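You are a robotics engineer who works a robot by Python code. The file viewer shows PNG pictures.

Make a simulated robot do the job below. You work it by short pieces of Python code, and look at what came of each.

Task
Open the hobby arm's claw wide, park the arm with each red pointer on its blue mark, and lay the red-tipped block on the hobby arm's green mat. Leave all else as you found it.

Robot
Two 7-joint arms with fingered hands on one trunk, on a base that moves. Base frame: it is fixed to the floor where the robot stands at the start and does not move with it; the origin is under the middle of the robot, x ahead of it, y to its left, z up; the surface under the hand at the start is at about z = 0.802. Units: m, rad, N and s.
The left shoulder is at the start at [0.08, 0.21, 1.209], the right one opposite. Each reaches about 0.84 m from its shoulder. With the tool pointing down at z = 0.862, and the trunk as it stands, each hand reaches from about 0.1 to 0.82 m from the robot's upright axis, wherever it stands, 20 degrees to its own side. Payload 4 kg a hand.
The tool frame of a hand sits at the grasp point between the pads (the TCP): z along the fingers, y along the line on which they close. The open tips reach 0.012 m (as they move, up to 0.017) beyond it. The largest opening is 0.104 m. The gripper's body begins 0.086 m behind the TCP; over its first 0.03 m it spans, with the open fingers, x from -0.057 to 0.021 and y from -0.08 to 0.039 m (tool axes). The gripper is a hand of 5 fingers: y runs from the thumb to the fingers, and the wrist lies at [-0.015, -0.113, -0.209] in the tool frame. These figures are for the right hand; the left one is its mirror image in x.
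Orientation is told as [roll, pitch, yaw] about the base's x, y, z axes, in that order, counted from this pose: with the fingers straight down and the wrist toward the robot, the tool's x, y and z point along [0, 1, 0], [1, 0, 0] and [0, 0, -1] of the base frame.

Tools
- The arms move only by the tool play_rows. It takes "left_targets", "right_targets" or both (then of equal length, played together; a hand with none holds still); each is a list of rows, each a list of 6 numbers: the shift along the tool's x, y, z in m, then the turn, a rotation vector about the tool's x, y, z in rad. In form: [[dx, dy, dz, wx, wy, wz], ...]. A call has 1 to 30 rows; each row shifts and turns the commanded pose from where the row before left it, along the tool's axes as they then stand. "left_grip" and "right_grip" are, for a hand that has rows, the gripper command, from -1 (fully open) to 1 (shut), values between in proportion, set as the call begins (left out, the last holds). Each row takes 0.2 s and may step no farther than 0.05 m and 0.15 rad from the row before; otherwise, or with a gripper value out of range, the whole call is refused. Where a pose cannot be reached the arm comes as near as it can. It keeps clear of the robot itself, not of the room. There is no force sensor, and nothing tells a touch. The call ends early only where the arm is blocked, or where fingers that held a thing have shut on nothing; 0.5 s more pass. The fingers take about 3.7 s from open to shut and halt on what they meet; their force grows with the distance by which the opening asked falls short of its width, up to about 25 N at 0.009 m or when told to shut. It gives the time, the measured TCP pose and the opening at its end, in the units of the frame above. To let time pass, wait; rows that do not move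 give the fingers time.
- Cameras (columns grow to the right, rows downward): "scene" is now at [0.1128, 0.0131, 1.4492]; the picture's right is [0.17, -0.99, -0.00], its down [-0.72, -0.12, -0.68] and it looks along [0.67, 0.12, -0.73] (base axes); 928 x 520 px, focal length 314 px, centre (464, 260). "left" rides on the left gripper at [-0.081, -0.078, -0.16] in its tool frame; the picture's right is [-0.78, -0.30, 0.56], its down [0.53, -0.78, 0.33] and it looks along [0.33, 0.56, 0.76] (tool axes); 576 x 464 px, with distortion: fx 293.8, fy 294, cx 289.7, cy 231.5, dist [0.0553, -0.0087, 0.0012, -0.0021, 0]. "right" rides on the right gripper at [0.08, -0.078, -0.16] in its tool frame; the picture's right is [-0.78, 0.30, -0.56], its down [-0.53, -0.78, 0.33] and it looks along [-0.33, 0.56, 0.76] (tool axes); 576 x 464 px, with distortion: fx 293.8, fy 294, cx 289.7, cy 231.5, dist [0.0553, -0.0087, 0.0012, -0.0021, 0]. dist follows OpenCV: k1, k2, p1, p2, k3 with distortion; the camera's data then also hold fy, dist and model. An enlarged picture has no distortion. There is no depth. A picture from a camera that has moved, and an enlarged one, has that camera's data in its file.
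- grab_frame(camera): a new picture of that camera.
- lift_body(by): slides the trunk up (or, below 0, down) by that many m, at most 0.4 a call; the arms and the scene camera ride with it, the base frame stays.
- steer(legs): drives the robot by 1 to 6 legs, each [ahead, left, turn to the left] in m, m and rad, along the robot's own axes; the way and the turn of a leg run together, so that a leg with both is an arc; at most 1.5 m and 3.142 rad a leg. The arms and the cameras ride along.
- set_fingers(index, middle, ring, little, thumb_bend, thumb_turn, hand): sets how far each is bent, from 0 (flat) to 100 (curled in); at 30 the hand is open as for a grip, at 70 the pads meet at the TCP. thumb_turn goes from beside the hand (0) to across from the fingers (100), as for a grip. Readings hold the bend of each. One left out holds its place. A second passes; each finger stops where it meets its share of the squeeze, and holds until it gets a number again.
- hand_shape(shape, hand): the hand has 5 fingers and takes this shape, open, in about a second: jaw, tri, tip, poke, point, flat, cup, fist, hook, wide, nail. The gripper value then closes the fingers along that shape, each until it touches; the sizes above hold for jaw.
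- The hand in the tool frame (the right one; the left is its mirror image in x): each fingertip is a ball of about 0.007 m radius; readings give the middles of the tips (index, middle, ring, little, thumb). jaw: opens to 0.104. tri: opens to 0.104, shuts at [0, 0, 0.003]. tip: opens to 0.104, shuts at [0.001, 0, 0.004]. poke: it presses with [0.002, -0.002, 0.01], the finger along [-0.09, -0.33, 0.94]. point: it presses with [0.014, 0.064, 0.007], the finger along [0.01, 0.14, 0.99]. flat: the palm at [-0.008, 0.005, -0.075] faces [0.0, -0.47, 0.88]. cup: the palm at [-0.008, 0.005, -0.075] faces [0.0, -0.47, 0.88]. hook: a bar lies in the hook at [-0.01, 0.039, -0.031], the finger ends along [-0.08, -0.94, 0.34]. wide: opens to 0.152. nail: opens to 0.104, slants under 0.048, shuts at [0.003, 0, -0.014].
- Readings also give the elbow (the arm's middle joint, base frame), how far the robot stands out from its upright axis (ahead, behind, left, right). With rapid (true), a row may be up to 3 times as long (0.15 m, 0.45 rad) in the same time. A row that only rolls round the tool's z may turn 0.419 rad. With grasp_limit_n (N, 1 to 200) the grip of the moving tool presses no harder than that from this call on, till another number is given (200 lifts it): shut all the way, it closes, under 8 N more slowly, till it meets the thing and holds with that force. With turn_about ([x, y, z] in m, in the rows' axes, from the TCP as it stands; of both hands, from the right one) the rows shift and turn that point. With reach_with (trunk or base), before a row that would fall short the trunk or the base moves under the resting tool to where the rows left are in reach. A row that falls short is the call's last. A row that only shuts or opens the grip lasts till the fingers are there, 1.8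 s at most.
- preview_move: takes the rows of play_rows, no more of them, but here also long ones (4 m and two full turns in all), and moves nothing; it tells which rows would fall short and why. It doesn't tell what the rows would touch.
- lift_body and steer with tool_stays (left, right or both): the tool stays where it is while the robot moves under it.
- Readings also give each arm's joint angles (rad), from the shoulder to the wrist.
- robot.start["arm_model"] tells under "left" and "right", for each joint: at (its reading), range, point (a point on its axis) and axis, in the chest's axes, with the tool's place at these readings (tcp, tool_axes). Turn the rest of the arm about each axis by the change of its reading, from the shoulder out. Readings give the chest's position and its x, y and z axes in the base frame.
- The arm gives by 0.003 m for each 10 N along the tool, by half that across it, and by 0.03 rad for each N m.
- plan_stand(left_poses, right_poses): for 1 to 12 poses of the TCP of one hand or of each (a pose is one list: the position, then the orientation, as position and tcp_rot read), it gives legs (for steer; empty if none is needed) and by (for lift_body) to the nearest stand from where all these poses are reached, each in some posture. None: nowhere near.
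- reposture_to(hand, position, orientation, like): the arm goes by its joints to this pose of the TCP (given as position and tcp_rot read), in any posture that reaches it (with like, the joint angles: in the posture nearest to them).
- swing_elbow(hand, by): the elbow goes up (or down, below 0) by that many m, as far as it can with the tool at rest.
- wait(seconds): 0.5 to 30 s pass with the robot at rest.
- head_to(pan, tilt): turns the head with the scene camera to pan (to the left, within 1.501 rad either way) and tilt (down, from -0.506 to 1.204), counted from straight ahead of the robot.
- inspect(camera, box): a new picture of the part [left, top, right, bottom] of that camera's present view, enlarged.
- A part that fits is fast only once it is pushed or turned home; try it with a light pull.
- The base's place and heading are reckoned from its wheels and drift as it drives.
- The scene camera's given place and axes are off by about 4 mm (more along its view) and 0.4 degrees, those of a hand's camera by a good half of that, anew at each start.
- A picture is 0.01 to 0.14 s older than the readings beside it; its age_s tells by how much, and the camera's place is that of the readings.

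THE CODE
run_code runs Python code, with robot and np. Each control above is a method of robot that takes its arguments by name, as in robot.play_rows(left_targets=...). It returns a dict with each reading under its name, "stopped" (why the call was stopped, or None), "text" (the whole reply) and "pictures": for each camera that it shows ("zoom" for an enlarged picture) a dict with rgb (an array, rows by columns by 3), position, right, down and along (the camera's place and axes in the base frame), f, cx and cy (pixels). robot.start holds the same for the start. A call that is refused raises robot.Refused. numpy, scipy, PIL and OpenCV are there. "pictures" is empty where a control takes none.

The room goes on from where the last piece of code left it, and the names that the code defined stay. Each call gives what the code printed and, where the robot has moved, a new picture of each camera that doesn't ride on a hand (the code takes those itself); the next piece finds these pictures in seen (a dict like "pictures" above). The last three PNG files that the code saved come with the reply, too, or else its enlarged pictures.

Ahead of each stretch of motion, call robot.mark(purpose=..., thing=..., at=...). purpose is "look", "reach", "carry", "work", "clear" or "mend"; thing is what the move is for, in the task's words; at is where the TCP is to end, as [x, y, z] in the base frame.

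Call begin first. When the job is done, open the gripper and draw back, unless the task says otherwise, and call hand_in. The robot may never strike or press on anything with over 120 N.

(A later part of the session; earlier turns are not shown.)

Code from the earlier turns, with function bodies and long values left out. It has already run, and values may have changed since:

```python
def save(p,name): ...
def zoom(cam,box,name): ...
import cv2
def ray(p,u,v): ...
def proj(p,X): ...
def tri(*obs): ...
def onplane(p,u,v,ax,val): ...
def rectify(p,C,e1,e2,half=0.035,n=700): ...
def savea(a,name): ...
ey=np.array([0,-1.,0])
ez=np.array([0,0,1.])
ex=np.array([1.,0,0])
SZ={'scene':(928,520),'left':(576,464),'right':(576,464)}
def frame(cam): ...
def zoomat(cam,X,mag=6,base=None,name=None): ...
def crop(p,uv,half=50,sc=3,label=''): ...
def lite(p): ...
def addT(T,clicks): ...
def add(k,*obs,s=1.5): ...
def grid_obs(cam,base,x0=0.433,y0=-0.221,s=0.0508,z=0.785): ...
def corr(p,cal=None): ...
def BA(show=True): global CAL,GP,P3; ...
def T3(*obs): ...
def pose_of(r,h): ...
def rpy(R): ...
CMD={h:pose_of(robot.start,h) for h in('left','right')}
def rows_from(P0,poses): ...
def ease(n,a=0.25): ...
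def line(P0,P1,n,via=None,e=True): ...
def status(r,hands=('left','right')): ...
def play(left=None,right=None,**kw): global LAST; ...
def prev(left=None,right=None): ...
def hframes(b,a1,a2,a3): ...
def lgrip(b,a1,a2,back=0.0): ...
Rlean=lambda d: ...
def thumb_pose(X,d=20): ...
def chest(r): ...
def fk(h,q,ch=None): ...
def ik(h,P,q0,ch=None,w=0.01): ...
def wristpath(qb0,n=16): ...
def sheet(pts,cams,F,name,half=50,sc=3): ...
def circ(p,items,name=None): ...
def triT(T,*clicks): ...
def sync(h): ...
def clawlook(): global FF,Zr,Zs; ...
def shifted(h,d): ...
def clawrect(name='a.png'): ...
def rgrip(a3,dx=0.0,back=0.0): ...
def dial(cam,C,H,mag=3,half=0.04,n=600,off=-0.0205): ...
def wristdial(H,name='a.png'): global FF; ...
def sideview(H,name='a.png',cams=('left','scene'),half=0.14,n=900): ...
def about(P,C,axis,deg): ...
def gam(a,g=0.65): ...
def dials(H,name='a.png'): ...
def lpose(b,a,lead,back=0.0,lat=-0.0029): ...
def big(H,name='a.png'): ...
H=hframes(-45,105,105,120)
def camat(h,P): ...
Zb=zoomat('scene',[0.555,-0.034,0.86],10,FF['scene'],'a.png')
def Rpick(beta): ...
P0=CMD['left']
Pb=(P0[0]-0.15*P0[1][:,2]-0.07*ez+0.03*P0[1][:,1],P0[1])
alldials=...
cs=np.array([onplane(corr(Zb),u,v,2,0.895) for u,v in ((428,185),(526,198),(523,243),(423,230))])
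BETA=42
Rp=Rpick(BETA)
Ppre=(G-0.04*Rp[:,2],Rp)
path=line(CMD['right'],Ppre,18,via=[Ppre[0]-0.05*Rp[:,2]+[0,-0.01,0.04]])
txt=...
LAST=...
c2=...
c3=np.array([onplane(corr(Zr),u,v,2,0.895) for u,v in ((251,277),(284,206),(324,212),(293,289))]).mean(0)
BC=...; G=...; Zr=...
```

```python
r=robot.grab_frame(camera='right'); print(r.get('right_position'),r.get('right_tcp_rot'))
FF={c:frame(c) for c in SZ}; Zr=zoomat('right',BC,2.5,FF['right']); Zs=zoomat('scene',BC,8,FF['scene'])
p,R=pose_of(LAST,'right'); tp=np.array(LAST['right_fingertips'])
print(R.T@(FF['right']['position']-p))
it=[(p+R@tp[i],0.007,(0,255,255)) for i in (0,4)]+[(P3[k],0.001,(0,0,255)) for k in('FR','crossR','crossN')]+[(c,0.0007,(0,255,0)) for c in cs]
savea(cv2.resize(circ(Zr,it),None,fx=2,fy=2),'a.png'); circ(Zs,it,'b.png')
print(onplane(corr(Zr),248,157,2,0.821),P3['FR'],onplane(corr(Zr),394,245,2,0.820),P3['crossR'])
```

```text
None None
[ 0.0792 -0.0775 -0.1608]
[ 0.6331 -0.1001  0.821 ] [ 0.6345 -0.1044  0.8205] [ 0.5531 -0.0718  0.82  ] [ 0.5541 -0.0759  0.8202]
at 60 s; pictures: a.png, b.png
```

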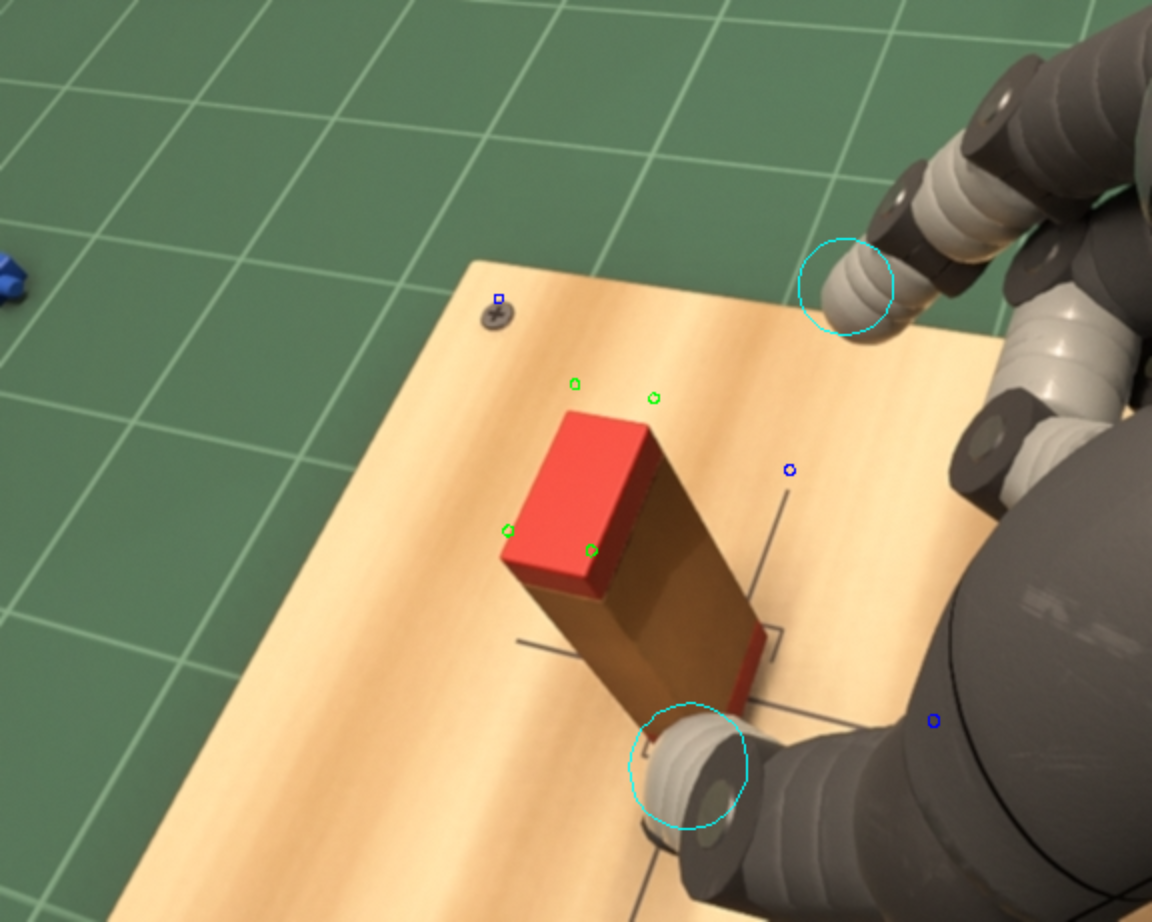

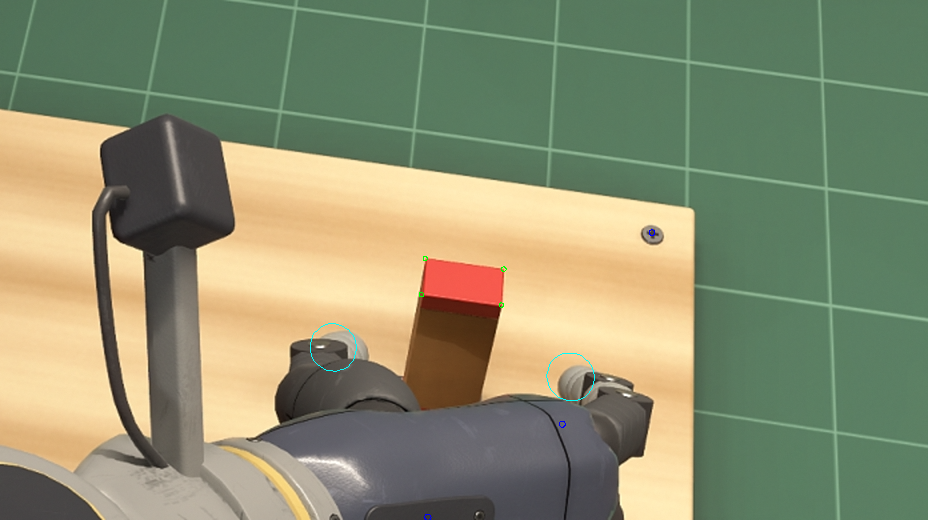

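```python
BC=np.array([0.5545,-0.0318,0.895])
G=np.array([BC[0]-0.0005,BC[1],0.873])-Rp@np.array([0.001,0,0.004])
robot.mark(purpose='reach',thing='red-tipped block',at=[float(v) for v in G])
play(right=line(CMD['right'],(G,Rp),6),right_grip=0.1)
r=play(right=[CMD['right']],right_grip=1,grasp_limit_n=12)
FF={c:frame(c) for c in SZ}; Zr=zoomat('right',BC,2.5,FF['right'],'b.png'); Zs=zoomat('scene',BC,8,FF['scene'],'a.png')
```

```text
t 61.2 stopped None
left [0.5164 0.4357 0.9733] err mm [0.0506 0.5675 0.9461] rot err deg [-0.0079 -0.2056  0.1278] w 0.0825 [38.0, 38.0, 38.0, 41.0, 38.0, 99.0]
   q [-1.578, -0.946, 1.196, 0.929, 0.077, 0.803, 2.817] elbow [0.0634, 0.4559, 1.1586] tips [[-0.006, 0.0492, 0.0044], [0.011, 0.0485, 0.0044], [0.0279, 0.0493, -0.0002], [0.042, 0.0466, -0.0138], [-0.0007, -0.0499, 0.0027]]
right [ 0.5511 -0.0318  0.8739] err mm [ 0.7417  0.     -1.0334] rot err deg [0.3437 0.0437 0.1031] w 0.0468 [52.0, 93.0, 95.0, 96.0, 52.0, 100.0]
   q [-0.599, 0.497, -0.314, 0.867, -0.852, -1.499, 2.871] elbow [0.1886, -0.1411, 1.0541] tips [[-0.0002, 0.0306, 0.0042], [-0.0083, -0.0038, -0.0465], [-0.0257, -0.0068, -0.0548], [-0.0369, -0.0082, -0.0606], [0.0006, -0.0313, 0.0026]]
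t 63.1 stopped None
left [0.5163 0.4357 0.9733] err mm [-0.0494  0.5675  0.9461] rot err deg [-0.0079 -0.2056  0.1278] w 0.0825 [38.0, 38.0, 38.0, 41.0, 38.0, 99.0]
   q [-1.578, -0.946, 1.196, 0.929, 0.077, 0.803, 2.817] elbow [0.0634, 0.4559, 1.1586] tips [[-0.006, 0.0492, 0.0044], [0.011, 0.0485, 0.0044], [0.0279, 0.0493, -0.0002], [0.042, 0.0466, -0.0138], [-0.0007, -0.0499, 0.0027]]
right [ 0.5512 -0.0318  0.8744] err mm [ 0.8417  0.     -0.5334] rot err deg [0.2289 0.2728 0.1035] w 0.0213 [63.0, 96.0, 98.0, 100.0, 61.0, 100.0]
   q [-0.599, 0.497, -0.314, 0.869, -0.852, -1.501, 2.869] elbow [0.1886, -0.1411, 1.0541] tips [[0.0003, 0.0162, 0.0043], [-0.0073, -0.0031, -0.0518], [-0.0249, -0.0071, -0.0597], [-0.0357, -0.0081, -0.0669], [0.0002, -0.0183, 0.0038]]
at 63 s; pictures: scene, b.png, a.png
```

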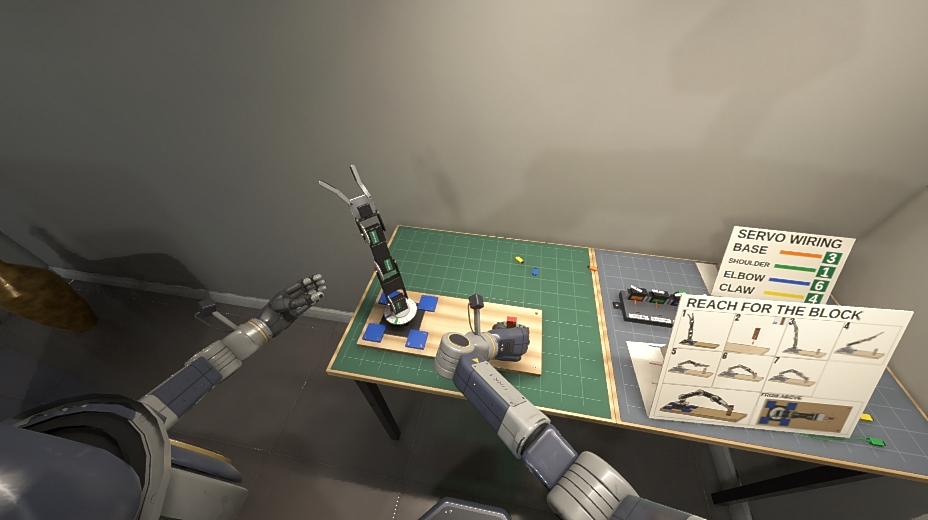

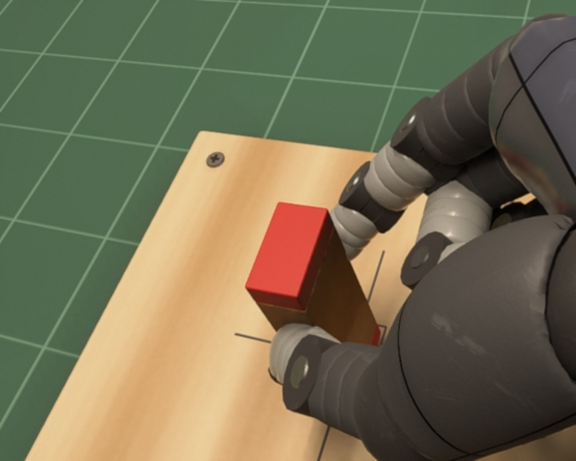

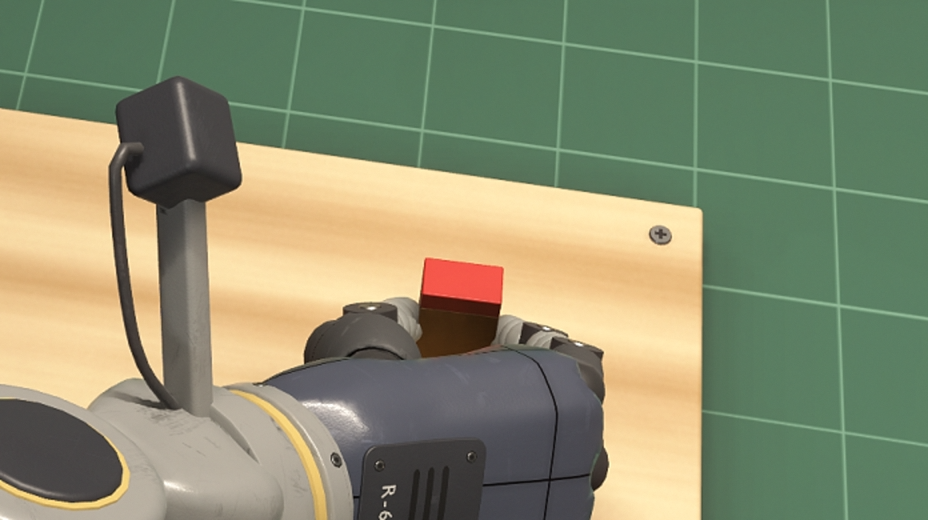

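```python
Rl=Rlean(-BETA); PL=np.array([0.56,-0.18,0.8095])-Rl@np.array([0.001,0,0.004])
P0=CMD['right']; P1=(PL+[0,0,0.015],Rl)
path=line(P0,P1,20,via=[P0[0]+[0,0,0.07],P1[0]+[0,0,0.08]])
print(max(np.linalg.norm(r[3:]) for r in rows_from(P0,path)))
txt=robot.preview_move(right_targets=rows_from(P0,path+[(PL,Rl)]))['text']; print(txt)
if txt.startswith('every row'):
    robot.mark(purpose='carry',thing='red-tipped block, to the green mat',at=[float(v) for v in PL])
    play(right=path)
    FF={c:frame(c) for c in SZ}
    p,R=pose_of(LAST,'right')
    cor=[p+R@Rp.T@(np.array([BC[0]+sx*0.0068,BC[1]+sy*0.0123,z])-G) for sx in(-1,1) for sy in(-1,1) for z in(0.82,0.895)]
    it=[(c,0.0007,(0,255,255)) for c in cor]
    Zr=zoomat('right',p,2.5,FF['right']); Zs=zoomat('scene',p,8,FF['scene']); circ(Zr,it,'a.png'); circ(Zs,it,'b.png')
    zoomat('left',p,8,FF['left'],'c.png')
```

```text
0.13962634015954692
every row is in reach
right fingertips at the last pose, as now bent (base frame): [[0.576, -0.18, 0.81], [0.557, -0.149, 0.857], [0.553, -0.156, 0.874], [0.552, -0.16, 0.886], [0.542, -0.179, 0.81]]
t 67.5 stopped None
left [0.5163 0.4357 0.9733] err mm [-0.0494  0.5675  0.9461] rot err deg [-0.0079 -0.2056  0.1278] w 0.0825 [38.0, 38.0, 38.0, 41.0, 38.0, 99.0]
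   q [-1.576, -0.948, 1.196, 0.93, 0.077, 0.803, 2.819] elbow [0.0617, 0.4583, 1.152] tips [[-0.006, 0.0492, 0.0044], [0.011, 0.0485, 0.0044], [0.0279, 0.0493, -0.0002], [0.042, 0.0466, -0.0138], [-0.0007, -0.0499, 0.0027]]
right [ 0.5603 -0.1777  0.8264] err mm [ 0.3     0.3666 -1.7417] rot err deg [ 0.1172  0.1142 -0.4012] w 0.021 [63.0, 100.0, 100.0, 100.0, 62.0, 100.0]
   q [-0.119, 0.447, -0.522, 0.929, -0.75, -1.19, 0.616] elbow [0.1943, -0.2057, 1.0463] tips [[0.0003, 0.0162, 0.0043], [-0.0081, -0.0017, -0.0576], [-0.0253, -0.0032, -0.0653], [-0.0371, -0.0058, -0.0702], [0.0002, -0.0183, 0.0038]]
at 68 s; pictures: scene, a.png, b.png
```

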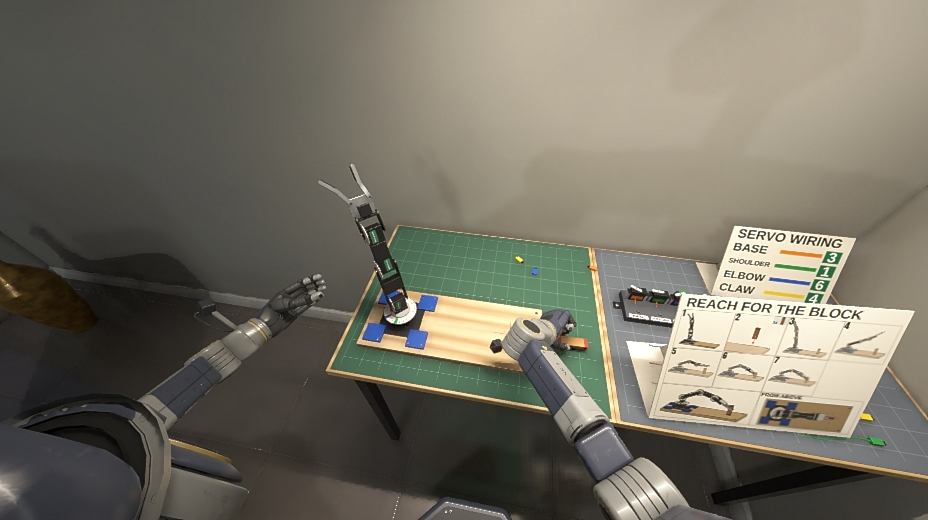

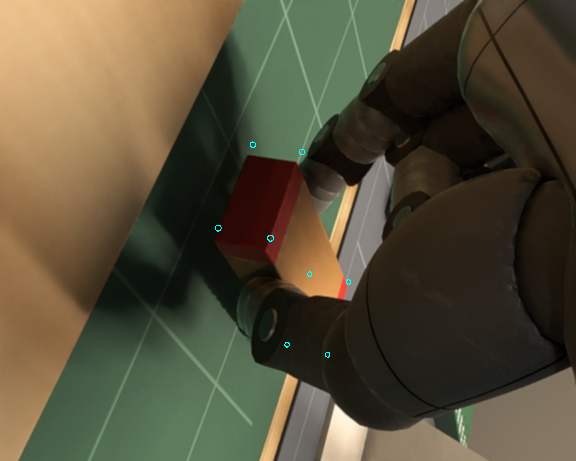

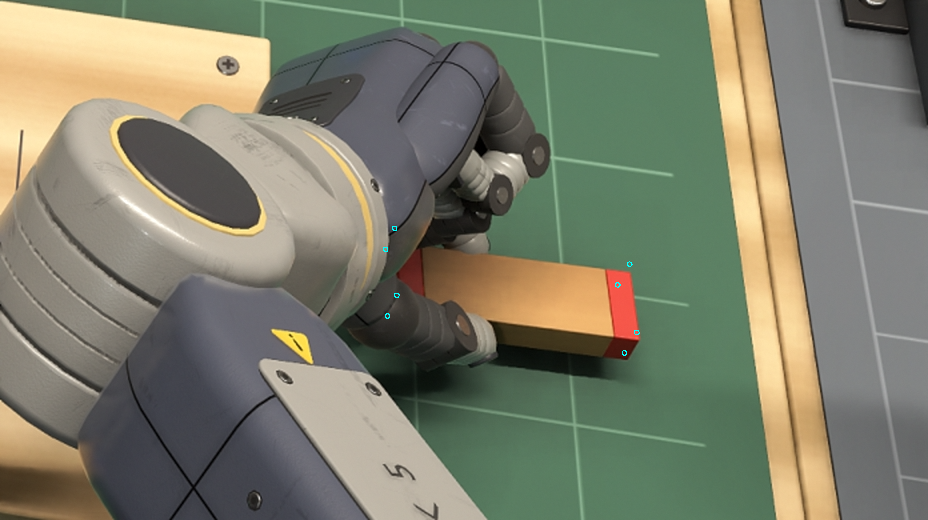

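```python
play(right=line(CMD['right'],(PL+[0,0,0.0005],Rl),5))
P0=CMD['right']; P1=(np.array([0.52,-0.17,0.96]),Rlean(-15))
robot.mark(purpose='clear',thing='red-tipped block',at=[float(v) for v in P1[0]])
play(right=[P0]*4+line(P0,P1,10,via=[P0[0]+[0,0.005,0.08]]),right_grip=-1)
FF={c:frame(c) for c in SZ}
save(FF['right'],'b.png'); Zs=zoomat('scene',H['W']+0.07*H['u3'],6,FF['scene'],'c.png'); alldials()
```

```text
t 68.9 stopped None
left [0.5159 0.4358 0.9735] err mm [-0.4494  0.6675  1.1461] rot err deg [-0.0079 -0.2056  0.1278] w 0.0825 [38.0, 38.0, 38.0, 41.0, 38.0, 99.0]
   q [-1.576, -0.948, 1.196, 0.93, 0.077, 0.803, 2.819] elbow [0.0617, 0.4583, 1.152] tips [[-0.006, 0.0492, 0.0044], [0.011, 0.0485, 0.0044], [0.0279, 0.0493, -0.0002], [0.042, 0.0466, -0.0138], [-0.0007, -0.0499, 0.0027]]
right [ 0.5598 -0.1768  0.8133] err mm [-0.2     1.2666 -0.3417] rot err deg [ 0.1168 -0.0004 -0.4011] w 0.021 [63.0, 100.0, 100.0, 100.0, 61.0, 100.0]
   q [-0.129, 0.456, -0.524, 0.873, -0.759, -1.162, 0.66] elbow [0.195, -0.2052, 1.0448] tips [[0.0003, 0.0162, 0.0043], [-0.0081, -0.0017, -0.0576], [-0.0253, -0.0032, -0.0653], [-0.0371, -0.0058, -0.0702], [0.0002, -0.0183, 0.0038]]
t 74.4 stopped None
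left [0.5164 0.4358 0.9732] err mm [0.0506 0.6675 0.8461] rot err deg [-0.0079 -0.2056  0.1278] w 0.0825 [38.0, 38.0, 38.0, 41.0, 38.0, 99.0]
   q [-1.578, -0.948, 1.196, 0.929, 0.077, 0.803, 2.819] elbow [0.0617, 0.4583, 1.152] tips [[-0.006, 0.0492, 0.0044], [0.011, 0.0485, 0.0044], [0.0279, 0.0493, -0.0002], [0.042, 0.0466, -0.0138], [-0.0007, -0.0499, 0.0027]]
right [ 0.5217 -0.1702  0.9607] err mm [ 1.7 -0.2  0.7] rot err deg [-0.126   0.0574 -0.1145] w 0.0945 [32.0, 93.0, 95.0, 96.0, 34.0, 97.0]
   q [0.051, 0.304, -0.349, 1.689, -0.297, -1.407, 0.19] elbow [0.1497, -0.2222, 1.0315] tips [[0.0009, 0.0553, 0.0024], [-0.009, -0.0037, -0.0472], [-0.0248, -0.0065, -0.0547], [-0.037, -0.0077, -0.061], [-0.0006, -0.0601, 0.0008]]
at 76 s; pictures: scene, b.png, c.png, a.png
```

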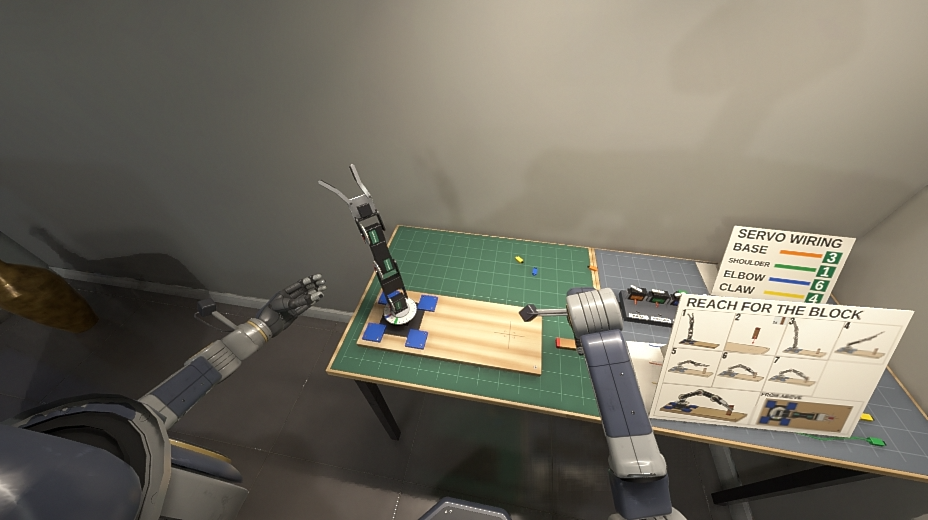

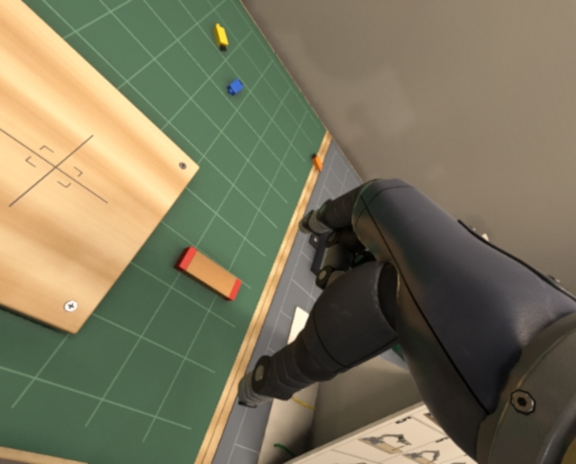

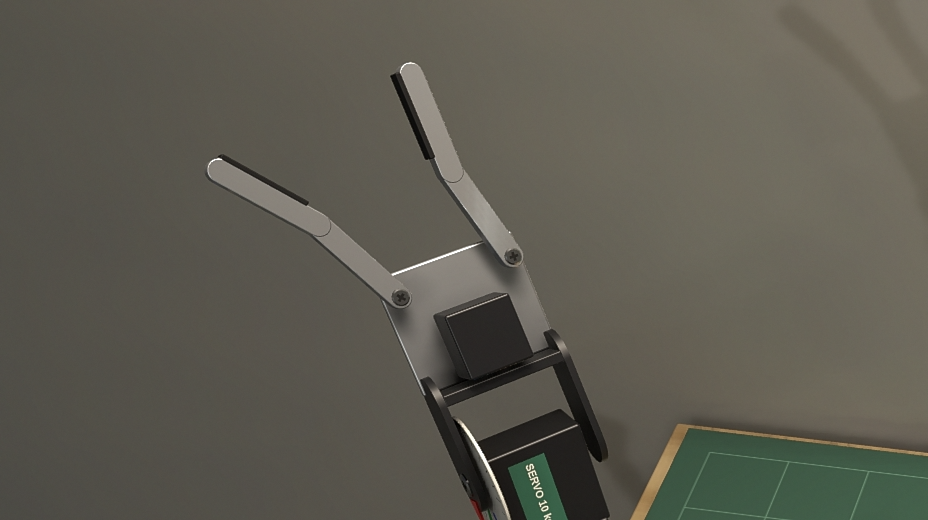

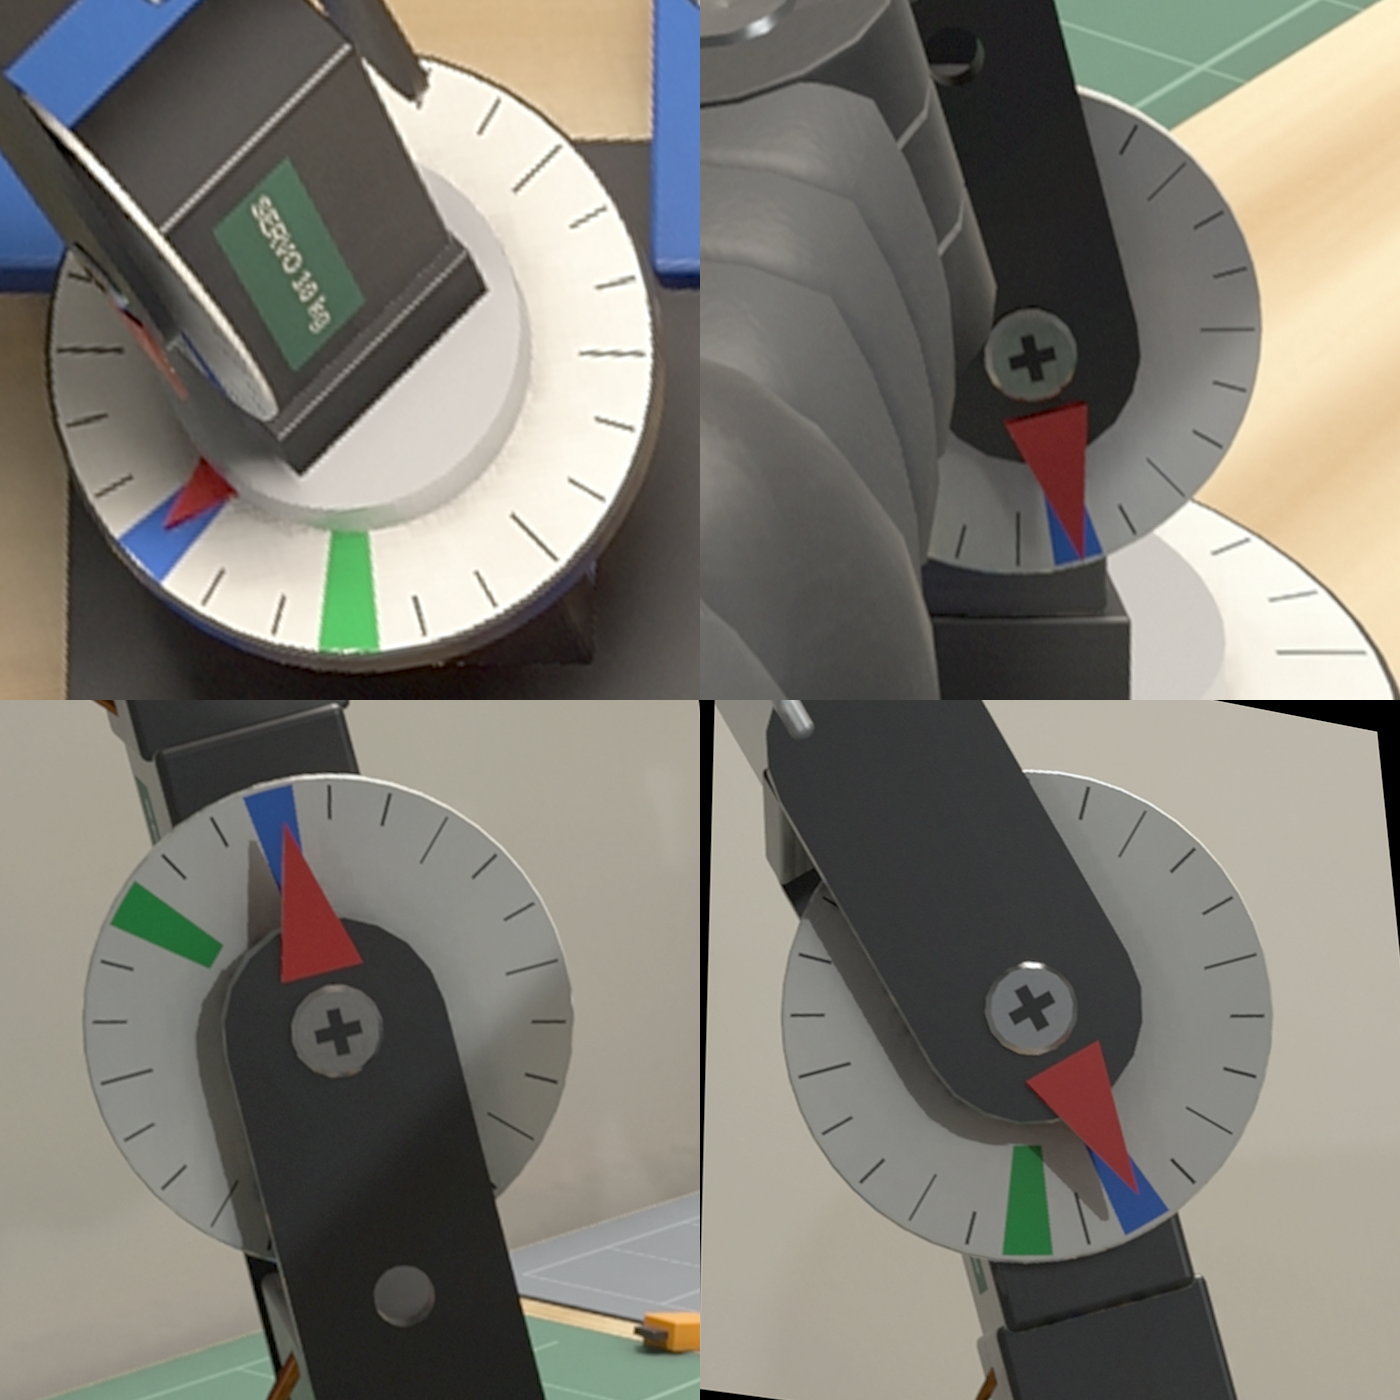

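Request:
hand_in()

```text
Handed in.
```

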